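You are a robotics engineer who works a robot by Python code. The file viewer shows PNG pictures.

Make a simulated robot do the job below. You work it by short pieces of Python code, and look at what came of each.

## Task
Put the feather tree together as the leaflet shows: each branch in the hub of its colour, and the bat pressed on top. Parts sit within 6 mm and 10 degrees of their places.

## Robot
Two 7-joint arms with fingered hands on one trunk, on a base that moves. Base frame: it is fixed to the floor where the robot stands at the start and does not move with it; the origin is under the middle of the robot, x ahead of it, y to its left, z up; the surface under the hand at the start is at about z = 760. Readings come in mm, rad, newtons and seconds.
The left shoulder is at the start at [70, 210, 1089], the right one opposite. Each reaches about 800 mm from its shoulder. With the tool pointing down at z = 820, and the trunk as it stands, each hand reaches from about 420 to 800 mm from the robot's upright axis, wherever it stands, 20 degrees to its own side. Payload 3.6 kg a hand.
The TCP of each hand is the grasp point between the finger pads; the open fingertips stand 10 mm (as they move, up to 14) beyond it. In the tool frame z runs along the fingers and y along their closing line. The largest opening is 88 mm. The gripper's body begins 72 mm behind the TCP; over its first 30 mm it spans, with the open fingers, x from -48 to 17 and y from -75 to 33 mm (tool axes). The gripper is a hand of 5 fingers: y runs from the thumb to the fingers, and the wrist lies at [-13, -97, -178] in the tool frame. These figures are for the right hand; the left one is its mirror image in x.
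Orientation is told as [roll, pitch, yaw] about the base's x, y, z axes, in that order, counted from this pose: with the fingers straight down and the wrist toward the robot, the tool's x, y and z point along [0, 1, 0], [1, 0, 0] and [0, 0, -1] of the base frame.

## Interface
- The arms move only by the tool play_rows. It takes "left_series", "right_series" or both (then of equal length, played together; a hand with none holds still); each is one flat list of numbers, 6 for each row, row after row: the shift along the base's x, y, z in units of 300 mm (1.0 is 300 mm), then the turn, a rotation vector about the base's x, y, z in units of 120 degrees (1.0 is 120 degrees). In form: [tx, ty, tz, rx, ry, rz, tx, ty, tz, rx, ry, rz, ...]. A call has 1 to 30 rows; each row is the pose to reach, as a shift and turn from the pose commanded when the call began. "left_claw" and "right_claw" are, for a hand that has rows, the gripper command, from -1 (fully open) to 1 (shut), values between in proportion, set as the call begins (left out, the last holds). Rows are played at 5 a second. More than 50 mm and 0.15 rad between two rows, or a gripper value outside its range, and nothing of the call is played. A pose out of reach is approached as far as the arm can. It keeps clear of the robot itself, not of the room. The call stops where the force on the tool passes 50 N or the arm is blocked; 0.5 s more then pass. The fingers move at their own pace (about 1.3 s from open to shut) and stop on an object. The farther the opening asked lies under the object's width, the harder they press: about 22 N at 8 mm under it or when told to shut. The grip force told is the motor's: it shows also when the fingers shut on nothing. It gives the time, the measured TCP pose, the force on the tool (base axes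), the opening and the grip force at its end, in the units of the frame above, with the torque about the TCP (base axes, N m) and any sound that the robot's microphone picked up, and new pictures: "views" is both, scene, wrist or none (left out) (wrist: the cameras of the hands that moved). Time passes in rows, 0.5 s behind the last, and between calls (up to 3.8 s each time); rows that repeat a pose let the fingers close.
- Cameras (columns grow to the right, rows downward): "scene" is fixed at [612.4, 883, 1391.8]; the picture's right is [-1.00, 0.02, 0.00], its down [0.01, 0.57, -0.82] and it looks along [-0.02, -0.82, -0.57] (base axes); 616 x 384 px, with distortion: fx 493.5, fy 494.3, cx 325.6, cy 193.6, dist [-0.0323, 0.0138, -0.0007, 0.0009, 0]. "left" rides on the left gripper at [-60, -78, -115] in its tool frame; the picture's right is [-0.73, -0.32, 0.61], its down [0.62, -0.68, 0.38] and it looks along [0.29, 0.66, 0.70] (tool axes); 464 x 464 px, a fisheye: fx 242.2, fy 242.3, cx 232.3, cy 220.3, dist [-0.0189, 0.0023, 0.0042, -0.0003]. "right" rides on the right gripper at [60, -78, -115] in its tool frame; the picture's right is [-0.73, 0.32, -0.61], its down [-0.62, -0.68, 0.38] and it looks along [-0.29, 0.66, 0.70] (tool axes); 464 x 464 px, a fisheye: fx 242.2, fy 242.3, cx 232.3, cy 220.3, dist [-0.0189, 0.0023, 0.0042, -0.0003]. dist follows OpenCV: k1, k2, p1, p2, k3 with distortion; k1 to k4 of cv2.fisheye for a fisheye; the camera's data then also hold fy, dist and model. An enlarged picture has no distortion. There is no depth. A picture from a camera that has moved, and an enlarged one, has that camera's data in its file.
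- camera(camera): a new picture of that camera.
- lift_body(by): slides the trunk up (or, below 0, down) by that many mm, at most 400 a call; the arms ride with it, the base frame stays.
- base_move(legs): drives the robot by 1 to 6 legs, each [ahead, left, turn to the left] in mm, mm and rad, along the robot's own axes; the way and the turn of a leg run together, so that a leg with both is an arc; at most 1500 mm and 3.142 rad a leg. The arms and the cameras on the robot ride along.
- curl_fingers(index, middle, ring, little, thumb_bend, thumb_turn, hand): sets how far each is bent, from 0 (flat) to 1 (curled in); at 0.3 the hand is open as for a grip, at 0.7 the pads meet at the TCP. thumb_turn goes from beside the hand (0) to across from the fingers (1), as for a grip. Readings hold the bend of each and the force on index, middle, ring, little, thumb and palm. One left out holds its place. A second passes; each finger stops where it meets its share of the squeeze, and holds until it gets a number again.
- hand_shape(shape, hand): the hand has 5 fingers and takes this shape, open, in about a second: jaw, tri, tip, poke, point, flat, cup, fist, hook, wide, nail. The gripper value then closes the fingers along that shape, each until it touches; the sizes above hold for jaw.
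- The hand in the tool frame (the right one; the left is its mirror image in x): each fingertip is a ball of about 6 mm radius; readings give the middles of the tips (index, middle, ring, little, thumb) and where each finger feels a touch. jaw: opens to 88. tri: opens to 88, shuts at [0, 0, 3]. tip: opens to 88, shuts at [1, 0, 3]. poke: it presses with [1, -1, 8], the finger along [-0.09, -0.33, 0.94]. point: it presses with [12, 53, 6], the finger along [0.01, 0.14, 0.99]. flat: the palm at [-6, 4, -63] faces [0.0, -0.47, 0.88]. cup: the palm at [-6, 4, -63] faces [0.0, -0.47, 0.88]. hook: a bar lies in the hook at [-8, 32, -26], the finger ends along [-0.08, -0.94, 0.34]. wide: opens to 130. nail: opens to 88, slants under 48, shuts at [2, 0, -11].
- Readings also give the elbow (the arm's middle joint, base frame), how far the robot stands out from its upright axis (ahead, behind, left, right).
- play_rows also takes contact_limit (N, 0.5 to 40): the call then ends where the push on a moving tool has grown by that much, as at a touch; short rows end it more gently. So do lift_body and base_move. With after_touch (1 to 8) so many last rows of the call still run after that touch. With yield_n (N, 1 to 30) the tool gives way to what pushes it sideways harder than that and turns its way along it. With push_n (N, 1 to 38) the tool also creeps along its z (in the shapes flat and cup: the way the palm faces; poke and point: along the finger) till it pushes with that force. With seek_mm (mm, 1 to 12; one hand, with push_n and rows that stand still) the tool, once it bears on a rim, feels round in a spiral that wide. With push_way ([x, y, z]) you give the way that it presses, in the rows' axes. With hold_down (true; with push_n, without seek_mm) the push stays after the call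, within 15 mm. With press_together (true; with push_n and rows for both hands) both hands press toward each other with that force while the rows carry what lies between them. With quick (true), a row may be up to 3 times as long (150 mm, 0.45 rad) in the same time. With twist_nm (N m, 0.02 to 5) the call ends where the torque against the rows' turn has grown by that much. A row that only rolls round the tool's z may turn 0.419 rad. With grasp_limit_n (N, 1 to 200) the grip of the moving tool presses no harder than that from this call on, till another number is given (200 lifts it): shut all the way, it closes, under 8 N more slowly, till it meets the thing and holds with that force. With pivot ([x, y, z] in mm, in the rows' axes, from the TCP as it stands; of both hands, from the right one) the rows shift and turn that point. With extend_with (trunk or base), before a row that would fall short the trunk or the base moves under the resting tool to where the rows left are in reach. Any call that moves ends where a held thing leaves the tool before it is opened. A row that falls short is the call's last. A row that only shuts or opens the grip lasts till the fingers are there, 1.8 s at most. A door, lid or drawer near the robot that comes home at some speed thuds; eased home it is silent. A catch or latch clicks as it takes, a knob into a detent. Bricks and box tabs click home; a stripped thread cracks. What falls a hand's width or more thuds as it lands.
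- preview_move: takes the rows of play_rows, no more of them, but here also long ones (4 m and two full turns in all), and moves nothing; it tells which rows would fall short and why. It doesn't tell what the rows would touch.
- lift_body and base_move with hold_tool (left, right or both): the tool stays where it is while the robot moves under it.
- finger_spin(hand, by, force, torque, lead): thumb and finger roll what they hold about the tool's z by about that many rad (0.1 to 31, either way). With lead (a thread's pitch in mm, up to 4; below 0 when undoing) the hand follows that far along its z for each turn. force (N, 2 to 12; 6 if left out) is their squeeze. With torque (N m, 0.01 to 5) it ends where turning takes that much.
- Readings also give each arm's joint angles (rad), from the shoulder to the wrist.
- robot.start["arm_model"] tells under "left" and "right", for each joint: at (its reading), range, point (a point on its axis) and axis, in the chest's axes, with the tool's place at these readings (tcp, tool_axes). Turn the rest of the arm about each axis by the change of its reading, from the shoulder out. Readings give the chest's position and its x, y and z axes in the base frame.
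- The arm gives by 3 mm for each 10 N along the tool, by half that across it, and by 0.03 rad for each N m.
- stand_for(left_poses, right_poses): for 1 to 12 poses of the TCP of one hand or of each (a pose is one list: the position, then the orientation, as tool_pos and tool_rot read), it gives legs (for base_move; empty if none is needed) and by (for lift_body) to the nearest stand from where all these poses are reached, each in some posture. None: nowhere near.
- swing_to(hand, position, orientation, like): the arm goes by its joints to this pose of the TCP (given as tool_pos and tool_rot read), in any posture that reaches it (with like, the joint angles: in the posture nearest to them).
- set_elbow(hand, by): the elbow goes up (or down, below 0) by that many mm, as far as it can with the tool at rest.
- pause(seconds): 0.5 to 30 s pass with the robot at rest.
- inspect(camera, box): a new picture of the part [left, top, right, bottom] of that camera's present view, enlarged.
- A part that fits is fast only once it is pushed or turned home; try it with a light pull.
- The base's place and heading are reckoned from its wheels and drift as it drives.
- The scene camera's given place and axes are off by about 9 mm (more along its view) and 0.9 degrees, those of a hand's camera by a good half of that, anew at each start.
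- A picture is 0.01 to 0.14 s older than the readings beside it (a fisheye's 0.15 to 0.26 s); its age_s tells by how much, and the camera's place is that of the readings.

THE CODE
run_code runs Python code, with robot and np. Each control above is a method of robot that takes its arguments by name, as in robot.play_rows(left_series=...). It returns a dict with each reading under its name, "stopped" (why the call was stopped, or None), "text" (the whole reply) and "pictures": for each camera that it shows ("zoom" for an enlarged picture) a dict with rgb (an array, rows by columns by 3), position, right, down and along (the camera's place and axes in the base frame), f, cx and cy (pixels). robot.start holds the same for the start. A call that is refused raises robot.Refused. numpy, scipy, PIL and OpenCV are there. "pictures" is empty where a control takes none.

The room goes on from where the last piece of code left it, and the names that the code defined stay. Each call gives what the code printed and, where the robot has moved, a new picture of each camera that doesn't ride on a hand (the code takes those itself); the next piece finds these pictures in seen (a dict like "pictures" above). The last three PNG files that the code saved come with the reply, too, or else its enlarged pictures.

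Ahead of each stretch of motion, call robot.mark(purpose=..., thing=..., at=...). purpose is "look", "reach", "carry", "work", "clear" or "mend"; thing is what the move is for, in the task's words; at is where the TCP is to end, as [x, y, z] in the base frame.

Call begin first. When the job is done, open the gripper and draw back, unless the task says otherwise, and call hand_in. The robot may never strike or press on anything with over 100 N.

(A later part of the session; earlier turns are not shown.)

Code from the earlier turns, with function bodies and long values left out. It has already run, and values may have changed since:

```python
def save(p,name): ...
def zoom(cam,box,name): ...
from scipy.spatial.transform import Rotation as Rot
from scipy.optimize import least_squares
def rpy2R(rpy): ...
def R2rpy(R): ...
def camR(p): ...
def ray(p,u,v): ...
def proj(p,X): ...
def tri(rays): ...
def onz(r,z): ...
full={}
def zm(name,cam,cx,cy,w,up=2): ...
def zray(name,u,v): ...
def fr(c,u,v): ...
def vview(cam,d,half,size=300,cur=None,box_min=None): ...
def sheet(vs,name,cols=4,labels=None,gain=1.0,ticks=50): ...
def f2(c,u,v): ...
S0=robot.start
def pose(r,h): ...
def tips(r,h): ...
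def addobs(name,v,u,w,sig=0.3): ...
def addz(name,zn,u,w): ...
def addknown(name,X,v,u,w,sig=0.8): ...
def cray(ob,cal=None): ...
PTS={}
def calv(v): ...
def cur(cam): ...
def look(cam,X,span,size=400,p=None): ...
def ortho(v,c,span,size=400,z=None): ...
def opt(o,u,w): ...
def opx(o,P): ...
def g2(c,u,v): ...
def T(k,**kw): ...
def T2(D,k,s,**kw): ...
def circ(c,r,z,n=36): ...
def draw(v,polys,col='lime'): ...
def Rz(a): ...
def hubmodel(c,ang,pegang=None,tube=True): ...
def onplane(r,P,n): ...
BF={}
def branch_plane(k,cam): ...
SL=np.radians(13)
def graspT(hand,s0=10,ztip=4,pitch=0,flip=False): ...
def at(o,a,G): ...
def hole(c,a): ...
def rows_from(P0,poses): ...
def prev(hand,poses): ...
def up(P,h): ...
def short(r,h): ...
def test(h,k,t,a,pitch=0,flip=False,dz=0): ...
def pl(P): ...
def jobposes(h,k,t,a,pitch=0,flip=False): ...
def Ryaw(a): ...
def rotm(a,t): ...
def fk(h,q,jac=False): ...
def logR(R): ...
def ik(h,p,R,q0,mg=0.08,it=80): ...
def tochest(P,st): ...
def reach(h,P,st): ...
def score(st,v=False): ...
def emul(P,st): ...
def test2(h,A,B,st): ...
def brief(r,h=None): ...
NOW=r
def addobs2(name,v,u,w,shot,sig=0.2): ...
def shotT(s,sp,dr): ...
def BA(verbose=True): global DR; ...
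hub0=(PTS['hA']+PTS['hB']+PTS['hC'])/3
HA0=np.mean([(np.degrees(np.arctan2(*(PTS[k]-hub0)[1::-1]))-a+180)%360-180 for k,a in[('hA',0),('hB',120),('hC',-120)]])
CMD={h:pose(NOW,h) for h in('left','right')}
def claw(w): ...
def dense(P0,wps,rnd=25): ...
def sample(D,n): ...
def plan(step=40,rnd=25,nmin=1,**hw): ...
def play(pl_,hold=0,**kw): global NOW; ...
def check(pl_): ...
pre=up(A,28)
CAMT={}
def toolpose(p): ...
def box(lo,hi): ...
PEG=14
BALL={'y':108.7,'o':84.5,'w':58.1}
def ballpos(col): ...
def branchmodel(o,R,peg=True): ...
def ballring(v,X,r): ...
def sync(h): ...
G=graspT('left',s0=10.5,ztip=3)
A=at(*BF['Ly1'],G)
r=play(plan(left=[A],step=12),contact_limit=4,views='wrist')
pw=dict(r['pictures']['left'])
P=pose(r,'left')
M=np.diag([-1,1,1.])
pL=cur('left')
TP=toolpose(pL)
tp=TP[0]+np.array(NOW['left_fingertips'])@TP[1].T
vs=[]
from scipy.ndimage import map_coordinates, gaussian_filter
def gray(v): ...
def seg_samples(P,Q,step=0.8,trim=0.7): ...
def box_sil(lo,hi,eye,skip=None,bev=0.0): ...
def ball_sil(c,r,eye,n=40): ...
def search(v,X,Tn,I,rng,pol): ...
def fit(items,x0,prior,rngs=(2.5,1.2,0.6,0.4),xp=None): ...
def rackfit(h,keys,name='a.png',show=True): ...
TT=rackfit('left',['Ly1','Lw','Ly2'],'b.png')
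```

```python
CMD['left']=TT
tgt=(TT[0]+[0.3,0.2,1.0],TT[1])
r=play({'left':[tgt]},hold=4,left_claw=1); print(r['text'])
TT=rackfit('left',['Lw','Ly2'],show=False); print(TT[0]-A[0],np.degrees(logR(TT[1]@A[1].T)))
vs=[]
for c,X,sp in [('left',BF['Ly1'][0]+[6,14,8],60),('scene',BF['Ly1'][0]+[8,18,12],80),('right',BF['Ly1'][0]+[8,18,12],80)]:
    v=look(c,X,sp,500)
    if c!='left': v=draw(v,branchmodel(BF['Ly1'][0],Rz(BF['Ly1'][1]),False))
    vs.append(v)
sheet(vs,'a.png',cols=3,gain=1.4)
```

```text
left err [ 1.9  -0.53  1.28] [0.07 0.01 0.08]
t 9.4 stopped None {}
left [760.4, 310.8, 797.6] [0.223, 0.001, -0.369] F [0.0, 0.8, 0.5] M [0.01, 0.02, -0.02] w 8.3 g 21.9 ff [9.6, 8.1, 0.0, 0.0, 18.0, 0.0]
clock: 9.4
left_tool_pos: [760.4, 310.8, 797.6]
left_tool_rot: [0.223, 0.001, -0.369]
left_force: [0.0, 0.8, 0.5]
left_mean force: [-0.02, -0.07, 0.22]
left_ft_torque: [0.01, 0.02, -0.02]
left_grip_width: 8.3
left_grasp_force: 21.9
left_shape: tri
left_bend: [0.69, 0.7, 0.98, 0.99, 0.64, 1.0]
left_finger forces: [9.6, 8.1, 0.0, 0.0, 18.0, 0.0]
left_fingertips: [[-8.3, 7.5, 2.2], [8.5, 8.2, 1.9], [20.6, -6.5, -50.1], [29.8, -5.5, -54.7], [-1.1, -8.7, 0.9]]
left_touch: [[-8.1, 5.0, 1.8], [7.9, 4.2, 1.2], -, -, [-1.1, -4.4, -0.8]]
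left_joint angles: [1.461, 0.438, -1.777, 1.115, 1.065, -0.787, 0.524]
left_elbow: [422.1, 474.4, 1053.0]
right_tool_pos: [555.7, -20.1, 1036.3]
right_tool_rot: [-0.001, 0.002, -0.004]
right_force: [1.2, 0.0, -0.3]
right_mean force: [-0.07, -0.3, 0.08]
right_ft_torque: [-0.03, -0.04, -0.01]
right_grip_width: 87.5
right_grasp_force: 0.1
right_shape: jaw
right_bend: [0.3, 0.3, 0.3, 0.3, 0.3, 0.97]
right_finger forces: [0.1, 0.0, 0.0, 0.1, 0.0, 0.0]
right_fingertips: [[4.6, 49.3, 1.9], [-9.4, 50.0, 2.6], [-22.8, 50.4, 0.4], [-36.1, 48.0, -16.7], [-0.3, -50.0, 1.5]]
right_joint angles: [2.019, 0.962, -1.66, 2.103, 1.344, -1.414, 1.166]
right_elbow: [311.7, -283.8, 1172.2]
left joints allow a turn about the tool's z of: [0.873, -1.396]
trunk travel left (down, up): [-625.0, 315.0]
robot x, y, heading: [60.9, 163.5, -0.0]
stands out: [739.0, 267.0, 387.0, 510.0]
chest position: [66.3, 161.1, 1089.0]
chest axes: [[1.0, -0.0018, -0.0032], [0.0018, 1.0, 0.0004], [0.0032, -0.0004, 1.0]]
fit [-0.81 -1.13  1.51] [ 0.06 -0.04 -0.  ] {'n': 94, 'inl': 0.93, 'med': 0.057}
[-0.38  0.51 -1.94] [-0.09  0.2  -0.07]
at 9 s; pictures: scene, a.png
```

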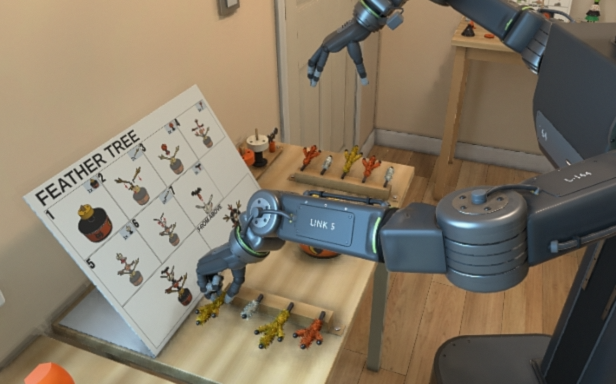

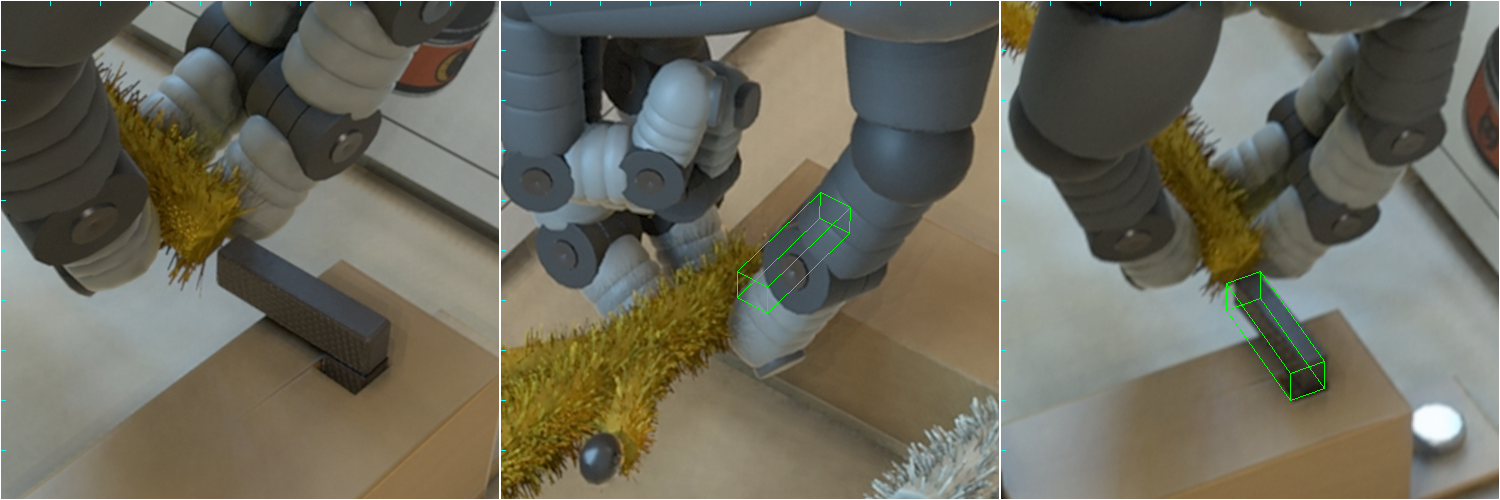

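```python
def sax(s,v=0): return np.array([20+s*np.cos(SL),v,6.5+s*np.sin(SL)])
BALLS={'y':[ballpos('y'),sax(66.75,19.2),sax(66.75,-19.2)],'o':[ballpos('o'),sax(48.5,19.2),sax(48.5,-19.2)],'w':[ballpos('w')]}
def rv(w): return Rot.from_rotvec(w).as_matrix()
def circ_sil(r,z,n=72,a0=0,a1=360,keep=None):
    a=np.radians(np.linspace(a0,a1,n,endpoint=False)); X=np.stack([r*np.cos(a),r*np.sin(a),np.full(n,z)],1); Tn=np.stack([-np.sin(a),np.cos(a),0*a],1); I=X*[0.5,0.5,1]
    if keep is not None: m=keep(X); X,Tn,I=X[m],Tn[m],I[m]
    return X,Tn,I
def cat(*S): return tuple(np.vstack([s[i] for s in S]) for i in range(3))
def hub_rim(eye):
    # far top rim, near bottom rim, sides
    e=eye*[1,1,0]; D=np.linalg.norm(e); e=e/D; a=np.degrees(np.arctan2(e[1],e[0])); ph=np.degrees(np.arccos(min(26/D,1)))
    S=[circ_sil(25.9,-0.1,50,a+ph+3,a+360-ph-3),circ_sil(25.9,-17.9,40,a-ph+3,a+ph-3)]
    for sg in(1,-1):
        P=Rz(a+sg*ph)@[25.95,0,0]; x,t=seg_samples(P,P-[0,0,18],1.5,1); S.append((x,t,x*[.5,.5,1]))
    return cat(*S)
def hub_holes(ks):
    S=[]
    for k in ks:
        c=Rz(120*k)@[17,0,0]; Q=[Rz(120*k)@[17+a*3.3,b*3.3,0] for a,b in[(-1,-1),(1,-1),(1,1),(-1,1),(-1,-1)]]
        for i in range(4): x,t=seg_samples(Q[i],Q[i+1],0.8,0.7); S.append((x,t,np.tile(c,(len(x),1))))
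    return cat(*S)
def held_sil(eye,pegmin=None):
    pm=-PEG+2.5 if pegmin is None else pegmin
    b=box_sil([-3,-3,0],[20,3,6],eye,skip=lambda X:(X[:,0]>17)|((X[:,2]<1)&(X[:,0]<3.5)),bev=0.12)
    if pm>-1: return b
    p=box_sil([-3,-3,-PEG],[3,3,0],eye,skip=lambda X:(X[:,2]>-1.5)|(X[:,2]<pm),bev=0.12)
    return cat(b,p)
def measure(h,col,B0,cams,name='a.png',pegmin=None,bprior=(2,0.1),rngs=(2.5,1.2,0.6,0.4),cols=5):
    """cams: {cam: dict(bar=bool, balls=[i], rack=[keys], hub=(centre,ang,[holes]))}"""
    names=list(cams); P={c:cur(c) for c in names}; items=[];vs=[];lb=[]
    piv={c:(toolpose(P[c])[0] if c!='scene' else np.array(B0[0])) for c in names}
    def ctf(x,c):
        i=6+6*names.index(c); Q=rv(x[i+3:i+6]); return Q,piv[c]-Q@piv[c]+x[i:i+3]
    def btf(x): Q=rv(x[3:6]); g=B0[0]+B0[1]@[15,0,3]; return Q@B0[1],g+Q@(B0[0]-g)+x[:3]
    def comp(a,b): return a[0]@b[0],a[0]@b[1]+a[1]
    for c,s in cams.items():
        def add(X,span,tf,sils,label):
            try: v=look(c,X,span,300,P[c])
            except Exception as e: print(c,label,e); return
            vs.append(v); lb.append(c+' '+label)
            for sil,pol in sils: items.append((v,tf,sil,pol))
        tfb=lambda x,c=c:comp(ctf(x,c),btf(x))
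        if s.get('bar',True): add(B0[0]+B0[1]@[6,0,-3],42,tfb,[(lambda e:held_sil(e,pegmin),1)],'bar')
        for i in s.get('balls',[]): b=BALLS[col][i]; add(B0[0]+B0[1]@b,30,tfb,[(lambda e,b=b:ball_sil(b,4,e,24),1)],'ball%d'%i)
        for k in s.get('rack',[]):
            o,a=BF[k]; R=Rz(a); tf=lambda x,c=c,o=o,R=R:comp(ctf(x,c),(R,o))
            add(o+R@[8,0,3],40,tf,[(lambda eye:box_sil([-3,-3,0.2],[20,3,6.2],eye,skip=lambda X:(X[:,0]>17)|((X[:,2]<1)&(X[:,0]<14)),bev=0.12),1)],k)
            if k in PTS: b=R.T@(PTS[k]-o); add(PTS[k],24,tf,[(lambda e,b=b:ball_sil(b,4,e,24),1)],k)
        if 'hub' in s:
            o,a,ks=s['hub']; tf=lambda x,c=c,o=o,a=a:comp(ctf(x,c),(Rz(a),o))
            add(o-[0,0,6],66,tf,[(hub_rim,0)]+([(lambda e,ks=ks:hub_holes(ks),1)] if ks else []),'hub')
    prior=np.array([bprior[0]]*3+[bprior[1]]*3+sum([[1.2]*3+[.002]*3 if c!='scene' else [0.25]*3+[.0003]*3 for c in names],[]))
    x,info=fit(items,np.zeros(len(prior)),prior,rngs)
    Rb,tb=btf(x); out=dict(B=(tb,Rb),info=info,views=vs,x=x)
    for v,l in zip(vs,lb):
        c=l.split()[0]; Q,t=ctf(x,c)
        if l.endswith('bar'): v['lines']=draw(v,[q@Q.T+t for q in branchmodel(tb,Rb)],'cyan')['lines']
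    for c in names:
        Q,t=ctf(x,c); i=6+6*names.index(c); print(c,'cam err',x[i:i+3],np.degrees(x[i+3:i+6]))
        if c!='scene': TP=toolpose(P[c]); out[c]=(Q.T@(TP[0]-t),Q.T@TP[1])
    sheet(vs,name,cols=min(cols,len(vs)),labels=lb,gain=1.4); print(info,'branch change',x[:3],np.degrees(x[3:6]))
    return out
def rel(B,o,a):
    """branch pose relative to a seat: origin offset, peg tip offset, rotation (roll,pitch,yaw)"""
    R=Rz(a); print('  seat: origin',R.T@(B[0]-o),'peg tip',R.T@(B[0]+B[1]@[0,0,-PEG]-o),'rot',np.degrees(logR(R.T@B[1])))
o,a=BF['Ly1']
m=measure('left','y',(o+[0,0,1.5],Rz(a)),dict(left=dict(rack=['Lw','Ly2']),right=dict(rack=['Lw','Ly2']),scene=dict(bar=False,balls=[0,1,2])),pegmin=0)
rel(m['B'],o,a)
```

```text
left cam err [-0.82 -1.14  1.44] [ 0.06 -0.03  0.03]
right cam err [ 1.07  0.27 -0.41] [-0.02 -0.02  0.03]
scene cam err [ 0.01 -0.01  0.01] [0. 0. 0.]
{'n': 231, 'inl': 0.78, 'med': 0.073} branch change [-0.15 -0.61  0.12] [-1.26 -6.11 -0.31]
  seat: origin [-0.57 -0.33  1.36] peg tip [ -0.32  -1.83 -12.56] rot [-6.16 -1.04 -0.31]
at 9 s; pictures: a.png
```

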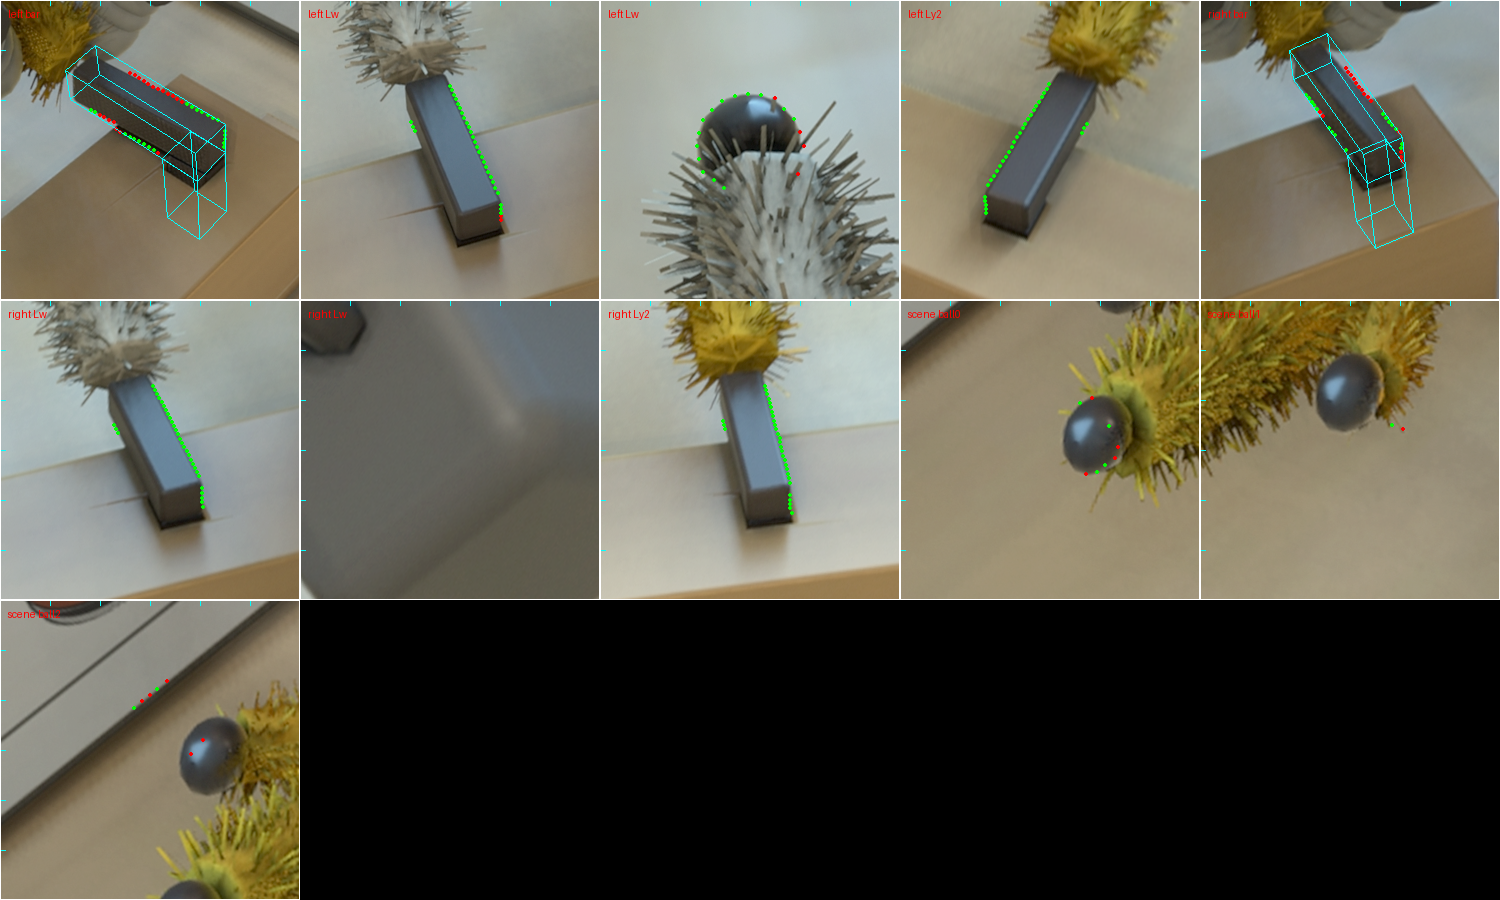

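```python
o,a=BF['Ly1']
vs=[look('scene',o+Rz(a)@[70,0,15],110,750),look('left',o+Rz(a)@[14,0,3],50,750)]
vs[0]['marks']=[(proj(vs[0],o+Rz(a)@b)[0],'red') for b in BALLS['y']]
sheet(vs,'a.png',cols=2,gain=1.5)
```

```text
at 9 s; pictures: a.png
```

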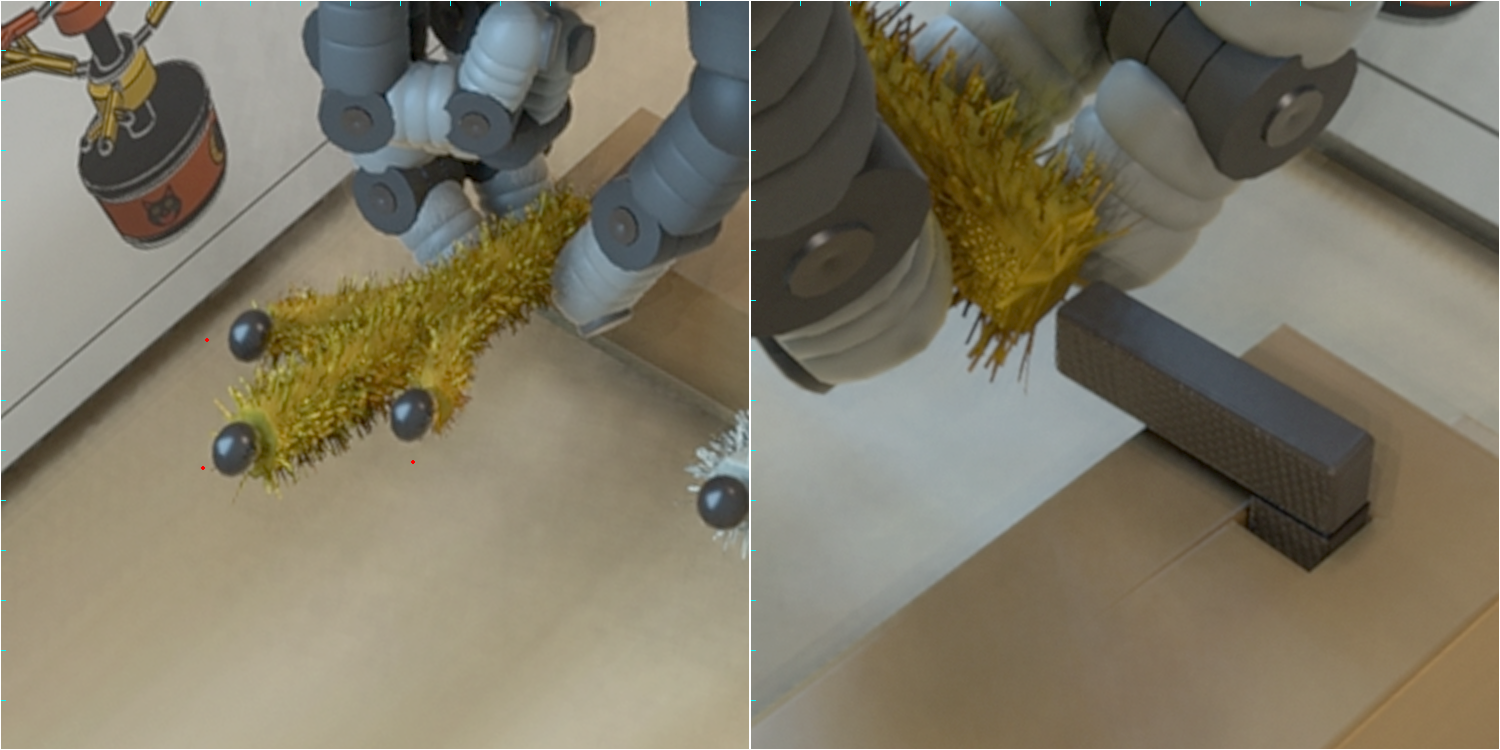

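```python
def measure(h,col,B0,cams,name='a.png',pegmin=None,bprior=(2,0.1),rngs=(2.5,1.2,0.6,0.4),cols=5,sy0=0.75,mode='obj',syp=0.1,pts=None,P=None,quiet=False):
    names=list(cams); P=P or {c:cur(c) for c in names}; items=[];vs=[];lb=[]
    piv={c:(toolpose(P[c])[0] if c!='scene' else np.array(B0[0])) for c in names}
    def ctf(x,c):
        i=8+6*names.index(c); Q=rv(x[i+3:i+6]); return Q,piv[c]-Q@piv[c]+x[i:i+3]
    def btf(x): Q=rv(x[3:6]); g=B0[0]+B0[1]@[15,0,3]; return Q@B0[1],g+Q@(B0[0]-g)+x[:3]
    ty=CMD[h][1][:,1]; g0=sax(10.5)
    def stf(x):
        R,t=btf(x); n=np.array([0,1.,0]) if mode=='obj' else R.T@ty
        S=(1+x[7])*np.eye(3)+(sy0+x[6]-1-x[7])*np.outer(n,n); return R@S,t+R@(g0-S@g0)
    def comp(a,b): return a[0]@b[0],a[0]@b[1]+a[1]
    R_,t_=stf(np.zeros(8))
    for c,s in cams.items():
        def add(X,span,tf,sils,label):
            try: v=look(c,X,span,300,P[c])
            except Exception as e: print(c,label,e); return
            vs.append(v); lb.append(c+' '+label)
            for sil,pol in sils: items.append((v,tf,sil,pol))
        tfb=lambda x,c=c:comp(ctf(x,c),stf(x))
        if s.get('bar',True): add(t_+R_@[6,0,-3],42,tfb,[(lambda e:held_sil(e,pegmin),1)],'bar')
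        for i in s.get('balls',[]): b=BALLS[col][i]; add(t_+R_@b,30,tfb,[(lambda e,b=b:ball_sil(b,3.9,e,24),1)],'ball%d'%i)
        for k in s.get('rack',[]):
            o,a=BF[k]; R=Rz(a); tf=lambda x,c=c,o=o,R=R:comp(ctf(x,c),(R,o))
            add(o+R@[8,0,3],40,tf,[(lambda eye:box_sil([-3,-3,0.2],[20,3,6.2],eye,skip=lambda X:(X[:,0]>17)|((X[:,2]<1)&(X[:,0]<14)),bev=0.12),1)],k)
            if k in PTS and s.get('rballs',True): b=R.T@(PTS[k]-o); add(PTS[k],24,tf,[(lambda e,b=b:ball_sil(b,4,e,24),1)],k)
        if 'hub' in s:
            o,a,ks=s['hub']; tf=lambda x,c=c,o=o,a=a:comp(ctf(x,c),(Rz(a),o))
            add(o-[0,0,6],66,tf,[(hub_rim,0)]+([(lambda e,ks=ks:hub_holes(ks),1)] if ks else []),'hub')
    prior=np.array([bprior[0]]*3+[bprior[1]]*3+[syp,0.002]+sum([[1.2]*3+[.002]*3 if c!='scene' else [0.25]*3+[.0003]*3 for c in names],[]))
    x,info=fit(items,np.zeros(len(prior)),prior,rngs)
    Rb,tb=btf(x); out=dict(B=(tb,Rb),info=info,views=vs,x=x,sy=sy0+x[6],P=P); Rs,ts=stf(x)
    for v,l in zip(vs,lb):
        c=l.split()[0]; Q,t=ctf(x,c)
        if l.endswith('bar'): v['lines']=draw(v,[q@Q.T+t for q in branchmodel(ts,Rs)],'cyan')['lines']
    for c in names:
        Q,t=ctf(x,c); i=8+6*names.index(c); out['ctf',c]=(Q,t)
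        if not quiet: print(c,'cam err',x[i:i+3],np.degrees(x[i+3:i+6]))
        if c!='scene': TP=toolpose(P[c]); out[c]=(Q.T@(TP[0]-t),Q.T@TP[1])
    if name: sheet(vs,name,cols=min(cols,len(vs)),labels=lb,gain=1.4)
    print(info,'branch change',x[:3],np.degrees(x[3:6]),'sy',round(sy0+x[6],3),round(x[7],4))
    return out
def fit(items,x0,prior,rngs=(2.5,1.2,0.6,0.4),xp=None):
    x=np.array(x0,float); xp=x.copy() if xp is None else np.array(xp,float)
    for rng in rngs:
        D=[]
        for v,tf,sil,pol in items:
            R,t=tf(x); X,Tn,I=sil(np.linalg.solve(R,v['position']-t))
            if len(X)==0: continue
            m,n,ok,ppm=search(v,X@R.T+t,Tn@R.T,I@R.T+t,rng,pol)
            if ok.any(): D.append((v,tf,X[ok],m[ok],n[ok],ppm))
        def res(x,raw=False):
            r=[]
            for v,tf,X,m,n,ppm in D:
                R,t=tf(x); r.append(((proj(v,X@R.T+t)-m)*n).sum(1)/ppm)
            r=np.concatenate(r)
            if raw: return r
            s=rng/5; return np.concatenate([np.sign(r)*np.sqrt(np.log1p((r/s)**2))*0.5,(x-xp)/prior])
        x=least_squares(res,x,x_scale=prior).x
    r=res(x,True)
    for v,*_ in items: v['marks']=[]
    k=0
    for v,tf,X,m,n,ppm in D:
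        for q in m: v['marks'].append((q,'lime' if abs(r[k])<0.2 else 'red')); k+=1
    return x,dict(n=len(r),inl=round(float(np.mean(np.abs(r)<0.2)),2),med=round(float(np.median(np.abs(r))),3))
o,a=BF['Ly1']
B0=(o+[0,0,1.5],Rz(a)@rv(np.radians([-5,0,2])))
for mode,nm in(('obj','a.png'),('tool','b.png')):
    m=measure('left','y',B0,dict(left=dict(rack=['Lw','Ly2'],rballs=False),right=dict(rack=['Lw','Ly2'],rballs=False),scene=dict(bar=False,balls=[0,1,2])),pegmin=0,mode=mode,name=nm,rngs=(3.5,2.5,1.2,.6,.4))
    rel(m['B'],o,a)
```

```text
left cam err [-0.85 -1.24  1.28] [-0.02  0.04  0.04]
right cam err [ 1.06  0.22 -0.5 ] [-0.03  0.01  0.  ]
scene cam err [ 0.15 -0.05  0.09] [ 0. -0. -0.]
{'n': 265, 'inl': 0.78, 'med': 0.078} branch change [-0.09 -0.99  0.71] [3.14 2.99 0.22] sy 0.788 0.0001
  seat: origin [-0.85 -0.11  1.68] peg tip [ -0.37  -0.38 -12.31] rot [-1.11 -1.92  2.13]
left cam err [-0.85 -1.25  1.29] [-0.02  0.04  0.03]
right cam err [ 0.99  0.16 -0.43] [-0.02  0.01  0.  ]
scene cam err [ 0.04 -0.01  0.02] [ 0.  0. -0.]
{'n': 264, 'inl': 0.8, 'med': 0.078} branch change [ 0.15 -1.12  0.46] [2.72 1.79 0.53] sy 0.78 0.0001
  seat: origin [-0.88 -0.53  1.43] peg tip [ -0.39  -1.1  -12.55] rot [-2.38 -1.96  2.45]
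at 9 s; pictures: a.png, b.png
```

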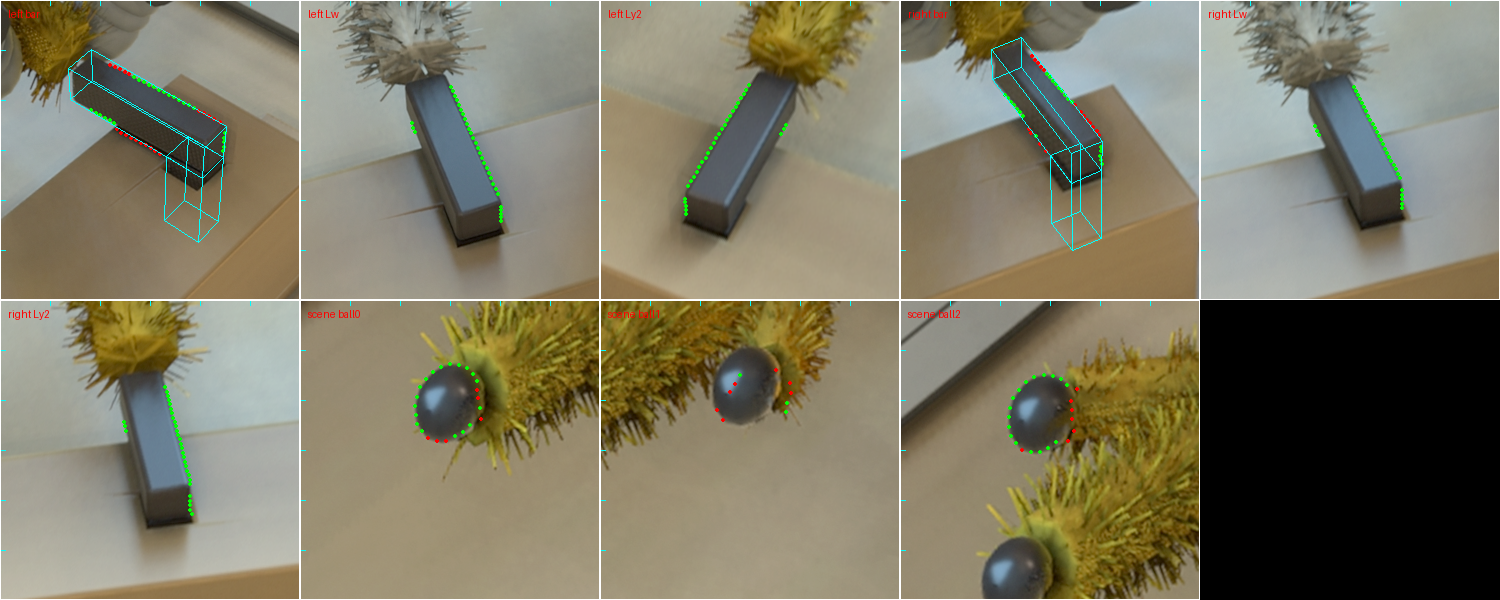

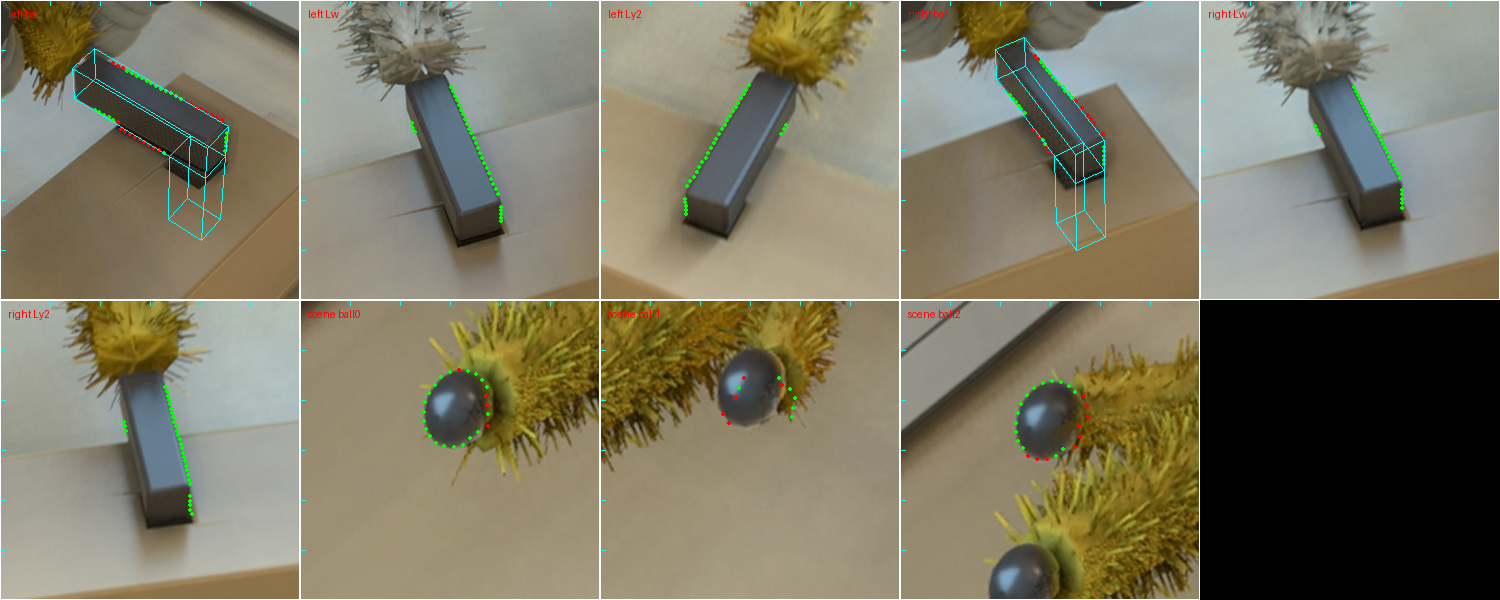

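```python
CMD['left']=m['left']; Hgrasp=m['left']; Bg=m['B']
def hole(c,a): return np.array(c)+Rz(a)@[17,0,0]
robot.mark(purpose='carry',thing='yellow branch',at=[float(x) for x in at(hole(hub0,HA0),HA0,G)[0]])
r=play(plan(left=[up(CMD['left'],26)],step=10),contact_limit=6); print(r['left_fingertips'],r['left_touch'])
o,a=BF['Ly1']
vs=[look('scene',o+Rz(a)@[50,0,35],150,600),look('left',o+Rz(a)@[8,0,24],50,600),look('right',o+Rz(a)@[8,0,24],50,600)]
sheet(vs,'a.png',cols=3,gain=1.5)
```

```text
left err [  1.15   0.16 -23.66] [-0.31  0.01  0.25]
t 10.5 stopped stopped in row 2 (left hand): the force on the tool changed by as much as was asked; the commanded pose now lies on the row's line, as far along as the tool got {}
left [759.5, 312.0, 797.3] [0.221, 0.0, -0.367] F [1.1, 0.7, -2.4] M [-0.01, -0.04, 0.02] w 5.2 g 21.8 ff [10.3, 9.0, 0.1, 0.0, 17.2, 0.1]
[[-8.7, 5.2, 1.7], [5.3, 6.2, 2.3], [21.1, -5.2, -54.7], [30.8, -4.7, -58.8], [-0.7, -7.2, 0.8]] [[-7.6, 3.6, 1.3], [4.8, 2.7, 0.9], None, None, [-1.5, -3.8, 0.3]]
at 11 s; pictures: scene, a.png
```

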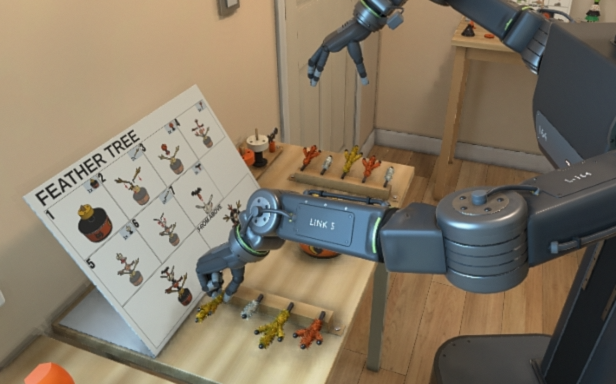

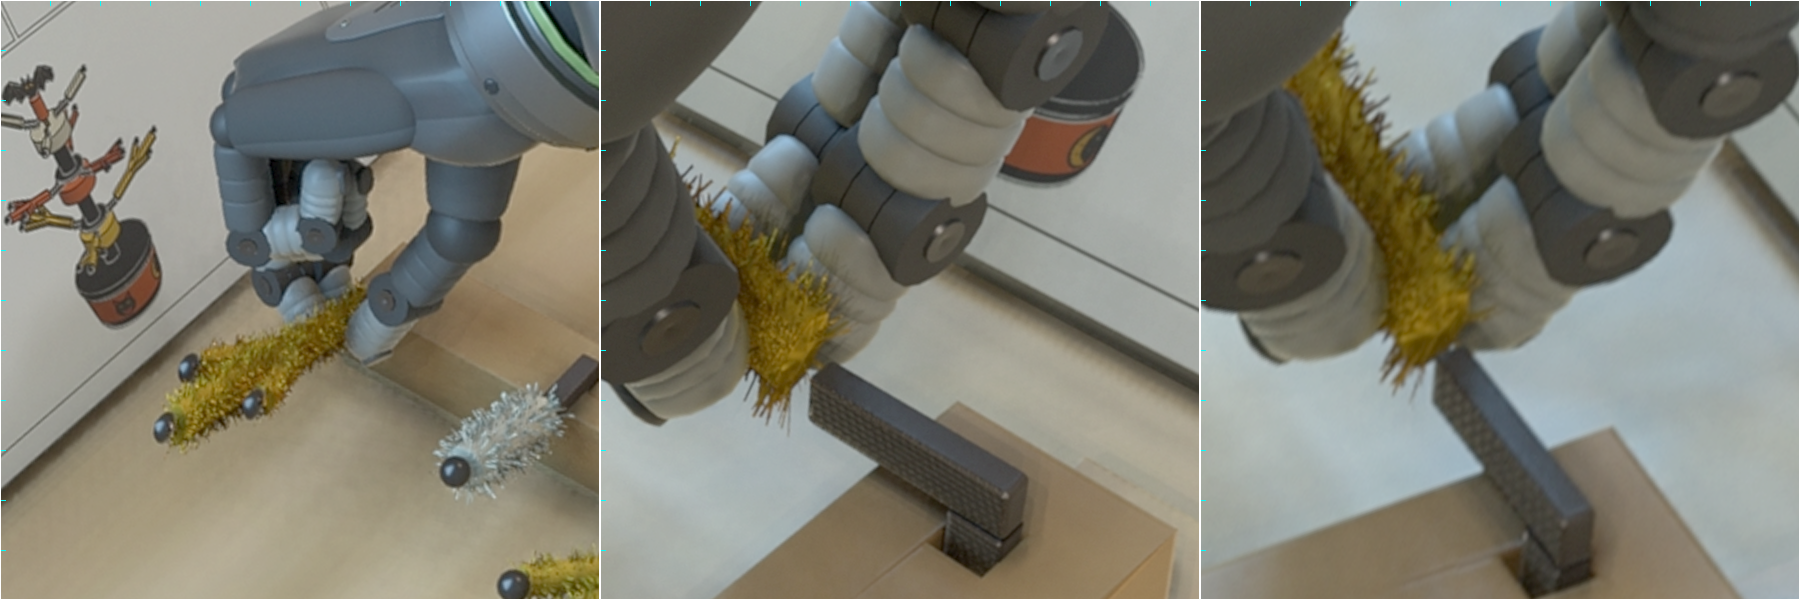

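```python
robot.mark(purpose='mend',thing='yellow branch',at=[float(x) for x in CMD['left'][0]])
r=play({'left':[CMD['left']]},hold=3,left_claw=1,grasp_limit_n=9); print(r['left_fingertips'],r['left_touch'],r.get('left_mean force'))
o,a=BF['Ly1']
vs=[look('scene',o+Rz(a)@[60,0,20],130,600),look('left',o+Rz(a)@[10,0,6],50,600),look('right',o+Rz(a)@[10,0,6],50,600)]
vs[0]['marks']=[(proj(vs[0],o+Rz(a)@b)[0],'red') for b in BALLS['y']]
sheet(vs,'a.png',cols=3,gain=1.5)
```

```text
left err [ 0.4 -2.2 -0.1] [ 0.12  0.14 -0.11]
t 11.9 stopped None {}
left [759.9, 309.8, 797.2] [0.222, 0.003, -0.369] F [-0.3, -1.5, -2.0] M [0.04, 0.02, -0.03] w 6.6 g 8.6 ff [3.3, 3.0, 0.0, 0.0, 6.3, 0.0]
[[-7.1, 6.5, 1.5], [8.6, 6.1, 2.7], [22.1, -4.1, -55.5], [31.1, -3.9, -58.9], [-0.8, -8.2, 2.2]] [[-7.1, 4.1, 1.3], [8.1, 2.8, 1.4], None, None, [0.6, -5.1, 1.3]] [0.0, -0.23, -2.07]
at 12 s; pictures: scene, a.png
```

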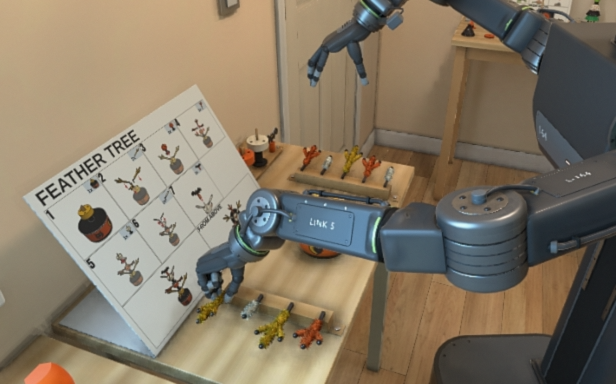

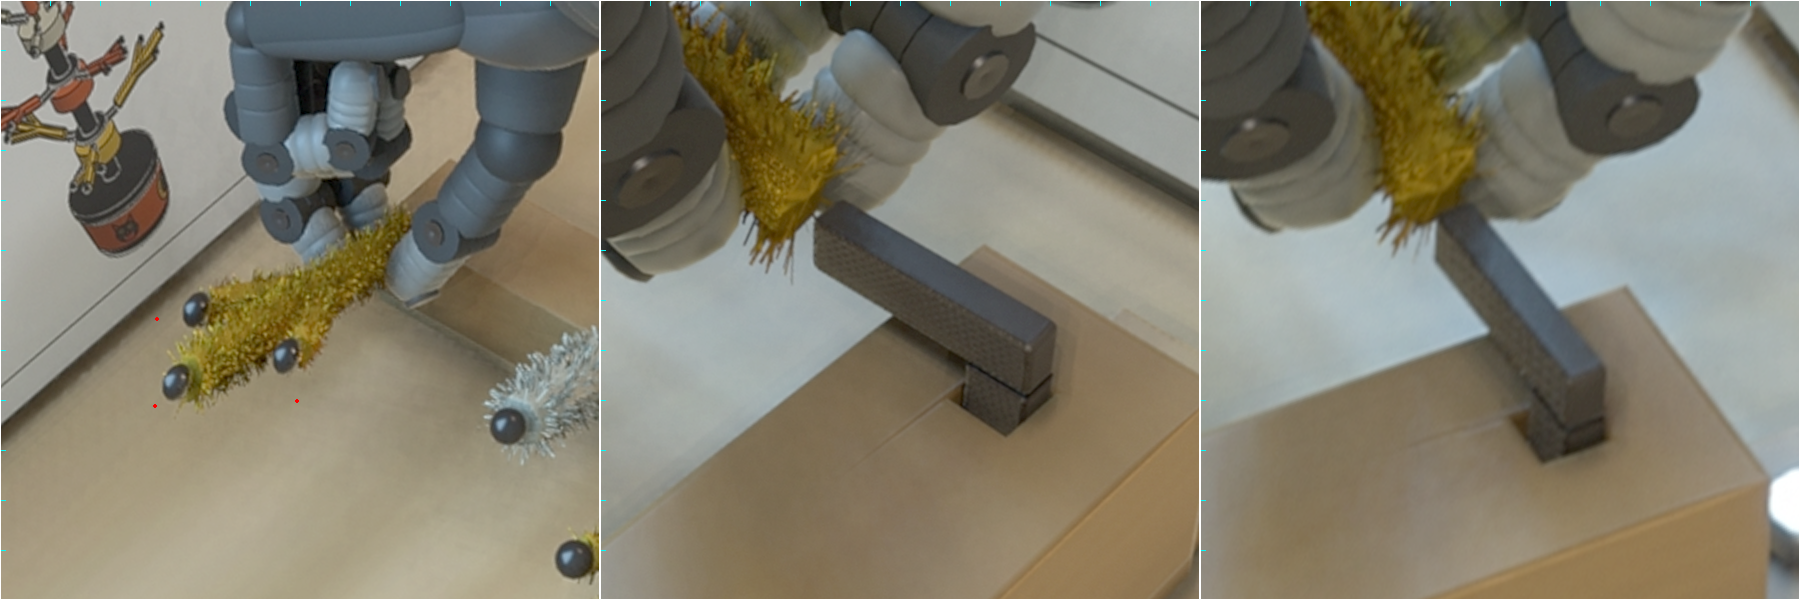

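```python
def prefit(col,B0,sy0,obs,pp=(1.0,0.15,0.1)):
    """obs: list of (view,(u,w),local point)"""
    g0=sax(10.5)
    def tf(x):
        R=rv(x[3:6])@B0[1]; t=B0[0]+x[:3]; S=np.diag([1,sy0+x[6],1]); return R,t,S
    def res(x):
        R,t,S=tf(x); r=[]
        for v,uv,b in obs:
            o_,d=ray(v,*uv); r.append(np.cross(t+R@S@np.array(b,float)-o_,d)/0.3)
        return np.concatenate(r+[x/np.array([pp[0]]*3+[pp[1]]*3+[pp[2]])])
    s=least_squares(res,np.zeros(7)); R,t,S=tf(s.x); print('prefit cost',round(s.cost,1),'sy',round(S[1,1],3)); return (t,R),S[1,1]
B0,sy=prefit('y',(o+[0,0,4],Rz(a)),0.63,[(vs[0],(176,382),BALLS['y'][0]),(vs[0],(286,356),BALLS['y'][1]),(vs[0],(196,309),BALLS['y'][2])]); rel(B0,o,a)
for mode,nm in(('obj','a.png'),('tool','b.png')):
    m=measure('left','y',B0,dict(left=dict(rack=['Lw','Ly2'],rballs=False),right=dict(rack=['Lw','Ly2'],rballs=False),scene=dict(bar=False,balls=[0,1,2])),pegmin=0,mode=mode,name=nm,sy0=sy,rngs=(2,1.2,.6,.4))
    rel(m['B'],o,a)
print(m['left'][0]-Hgrasp[0])
```

```text
prefit cost 5.9 sy 0.611
  seat: origin [-0.48 -1.37  5.24] peg tip [ 0.03 -1.37 -8.75] rot [-0.07 -2.09  2.96]
left cam err [ 0.93 -0.21  1.1 ] [-0.02  0.07  0.05]
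right cam err [ 0.92  0.2  -0.42] [-0.03  0.01  0.01]
scene cam err [ 0.18 -0.09  0.13] [ 0. -0. -0.]
{'n': 259, 'inl': 0.84, 'med': 0.069} branch change [-1.13 -0.27 -1.75] [ 1.19  1.35 -0.73] sy 0.622 0.0002
  seat: origin [-1.12 -0.11  3.31] peg tip [ -0.45   0.29 -10.67] rot [ 1.6  -2.76  2.2 ]
left cam err [ 0.97 -0.09  1.1 ] [-0.02  0.07  0.07]
right cam err [ 0.79 -0.03 -0.31] [-0.03  0.02  0.  ]
scene cam err [ 0.16 -0.11  0.14] [ 0. -0. -0.]
{'n': 258, 'inl': 0.79, 'med': 0.069} branch change [-1.1  -0.69 -1.66] [ 0.16 -0.55 -0.72] sy 0.613 0.0001
  seat: origin [-1.51 -0.44  3.5 ] peg tip [ -0.92  -0.56 -10.49] rot [-0.54 -2.43  2.25]
[ 0.67 -0.3   1.6 ]
at 12 s; pictures: a.png, b.png
```

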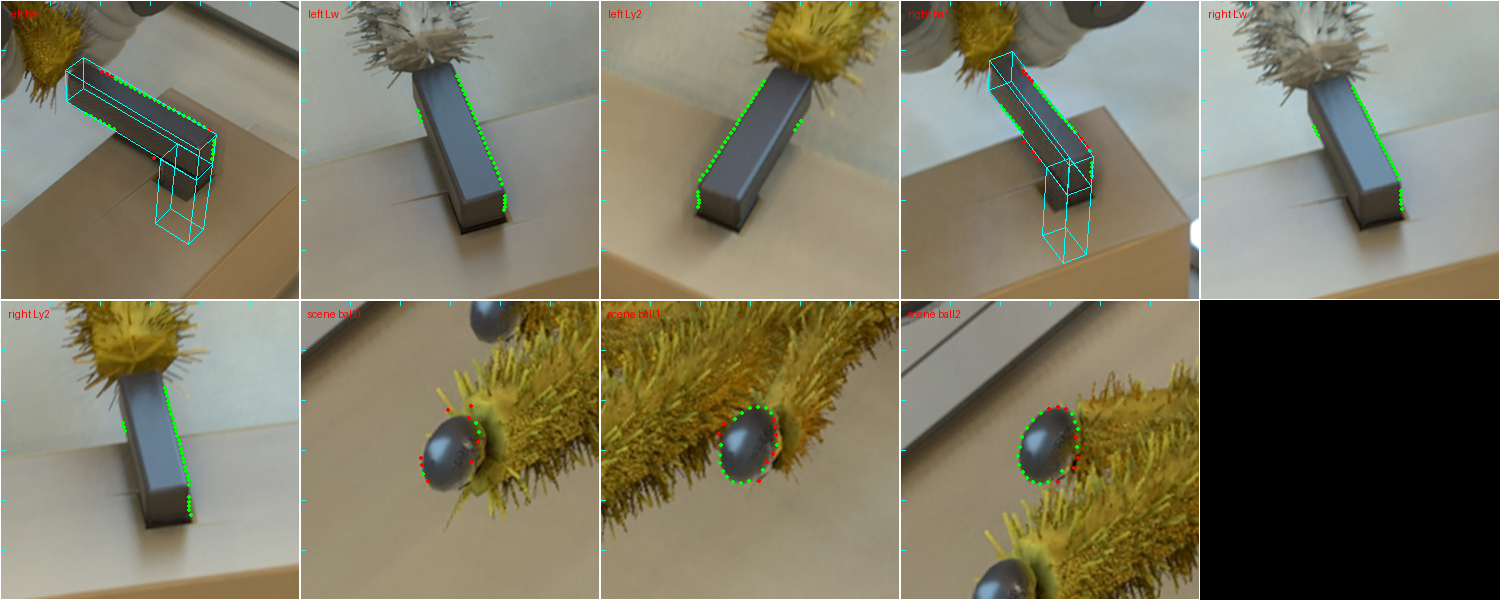

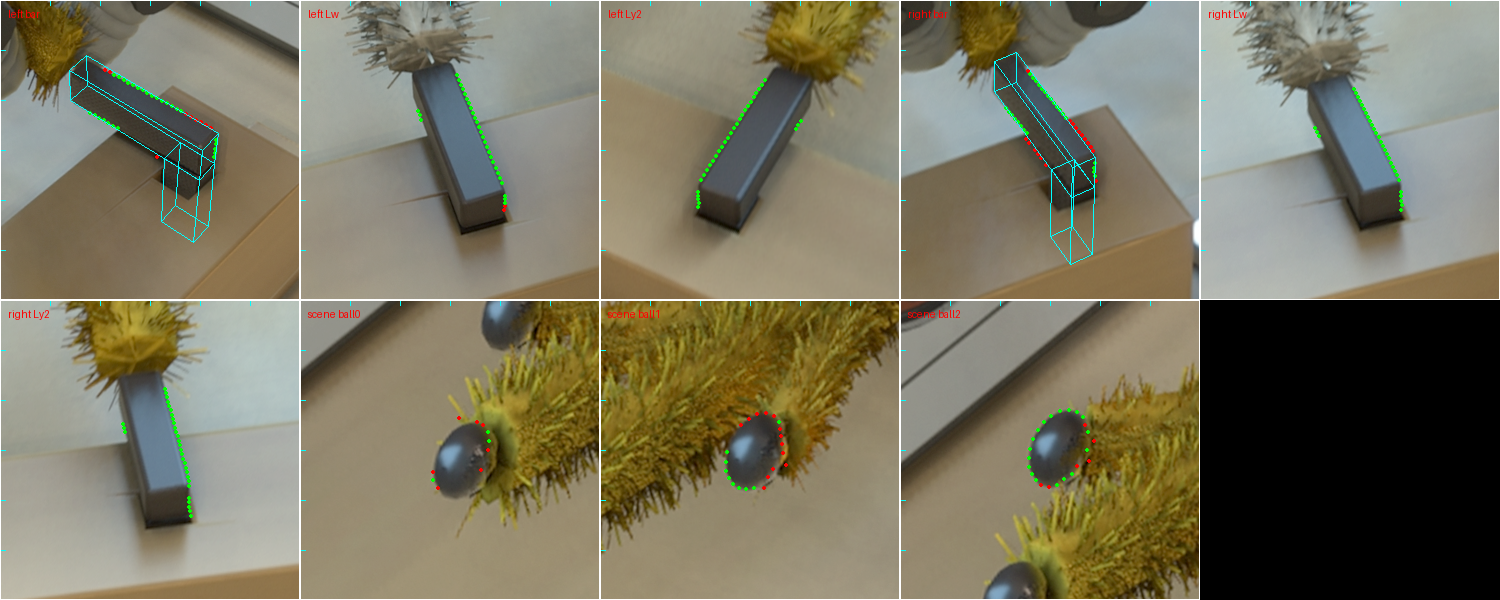

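```python
H=m['left']; B=m['B']
def move_about(H,c,w,t):
    Q=rv(w); return c+Q@(H[0]-c)+t,Q@H[1]
c=B[0]+B[1]@[0,0,-8]
H1=move_about(H,c,Rz(a)@np.radians([0,4.0,-2.0]),Rz(a)@[0.7,0,0])
CMD['left']=H
pl_={'left':[H1,H1]+[up(H1,z) for z in(3,7,12,18,24)]}
r=play(pl_,contact_limit=6,left_claw=1,grasp_limit_n=11); print(r['left_fingertips'],r['left_touch'])
dz=r['left_tool_pos'][2]-H[0][2]
vs=[look('scene',o+Rz(a)@[55,0,18+dz],150,600),look('left',o+Rz(a)@[8,0,2+dz],50,600),look('right',o+Rz(a)@[8,0,2+dz],50,600)]
sheet(vs,'a.png',cols=3,gain=1.5)
```

```text
left err [ 0.91 -0.67  1.35] [0.46 0.08 0.06]
t 13.9 stopped None {}
left [761.6, 312.1, 819.7] [0.162, 0.004, -0.406] F [-0.3, -0.8, 0.2] M [-0.01, 0.03, 0.01] w 5.0 g 11.2 ff [4.0, 4.0, 0.0, 0.0, 8.3, 0.0]
[[-6.6, 7.7, 3.3], [7.2, 6.3, 2.9], [22.1, -4.1, -55.5], [31.1, -3.9, -58.9], [-0.7, -7.8, 1.7]] [[-7.5, 4.0, 1.3], [5.9, 3.3, 0.5], None, None, [-0.9, -5.3, 1.0]]
at 14 s; pictures: scene, a.png
```

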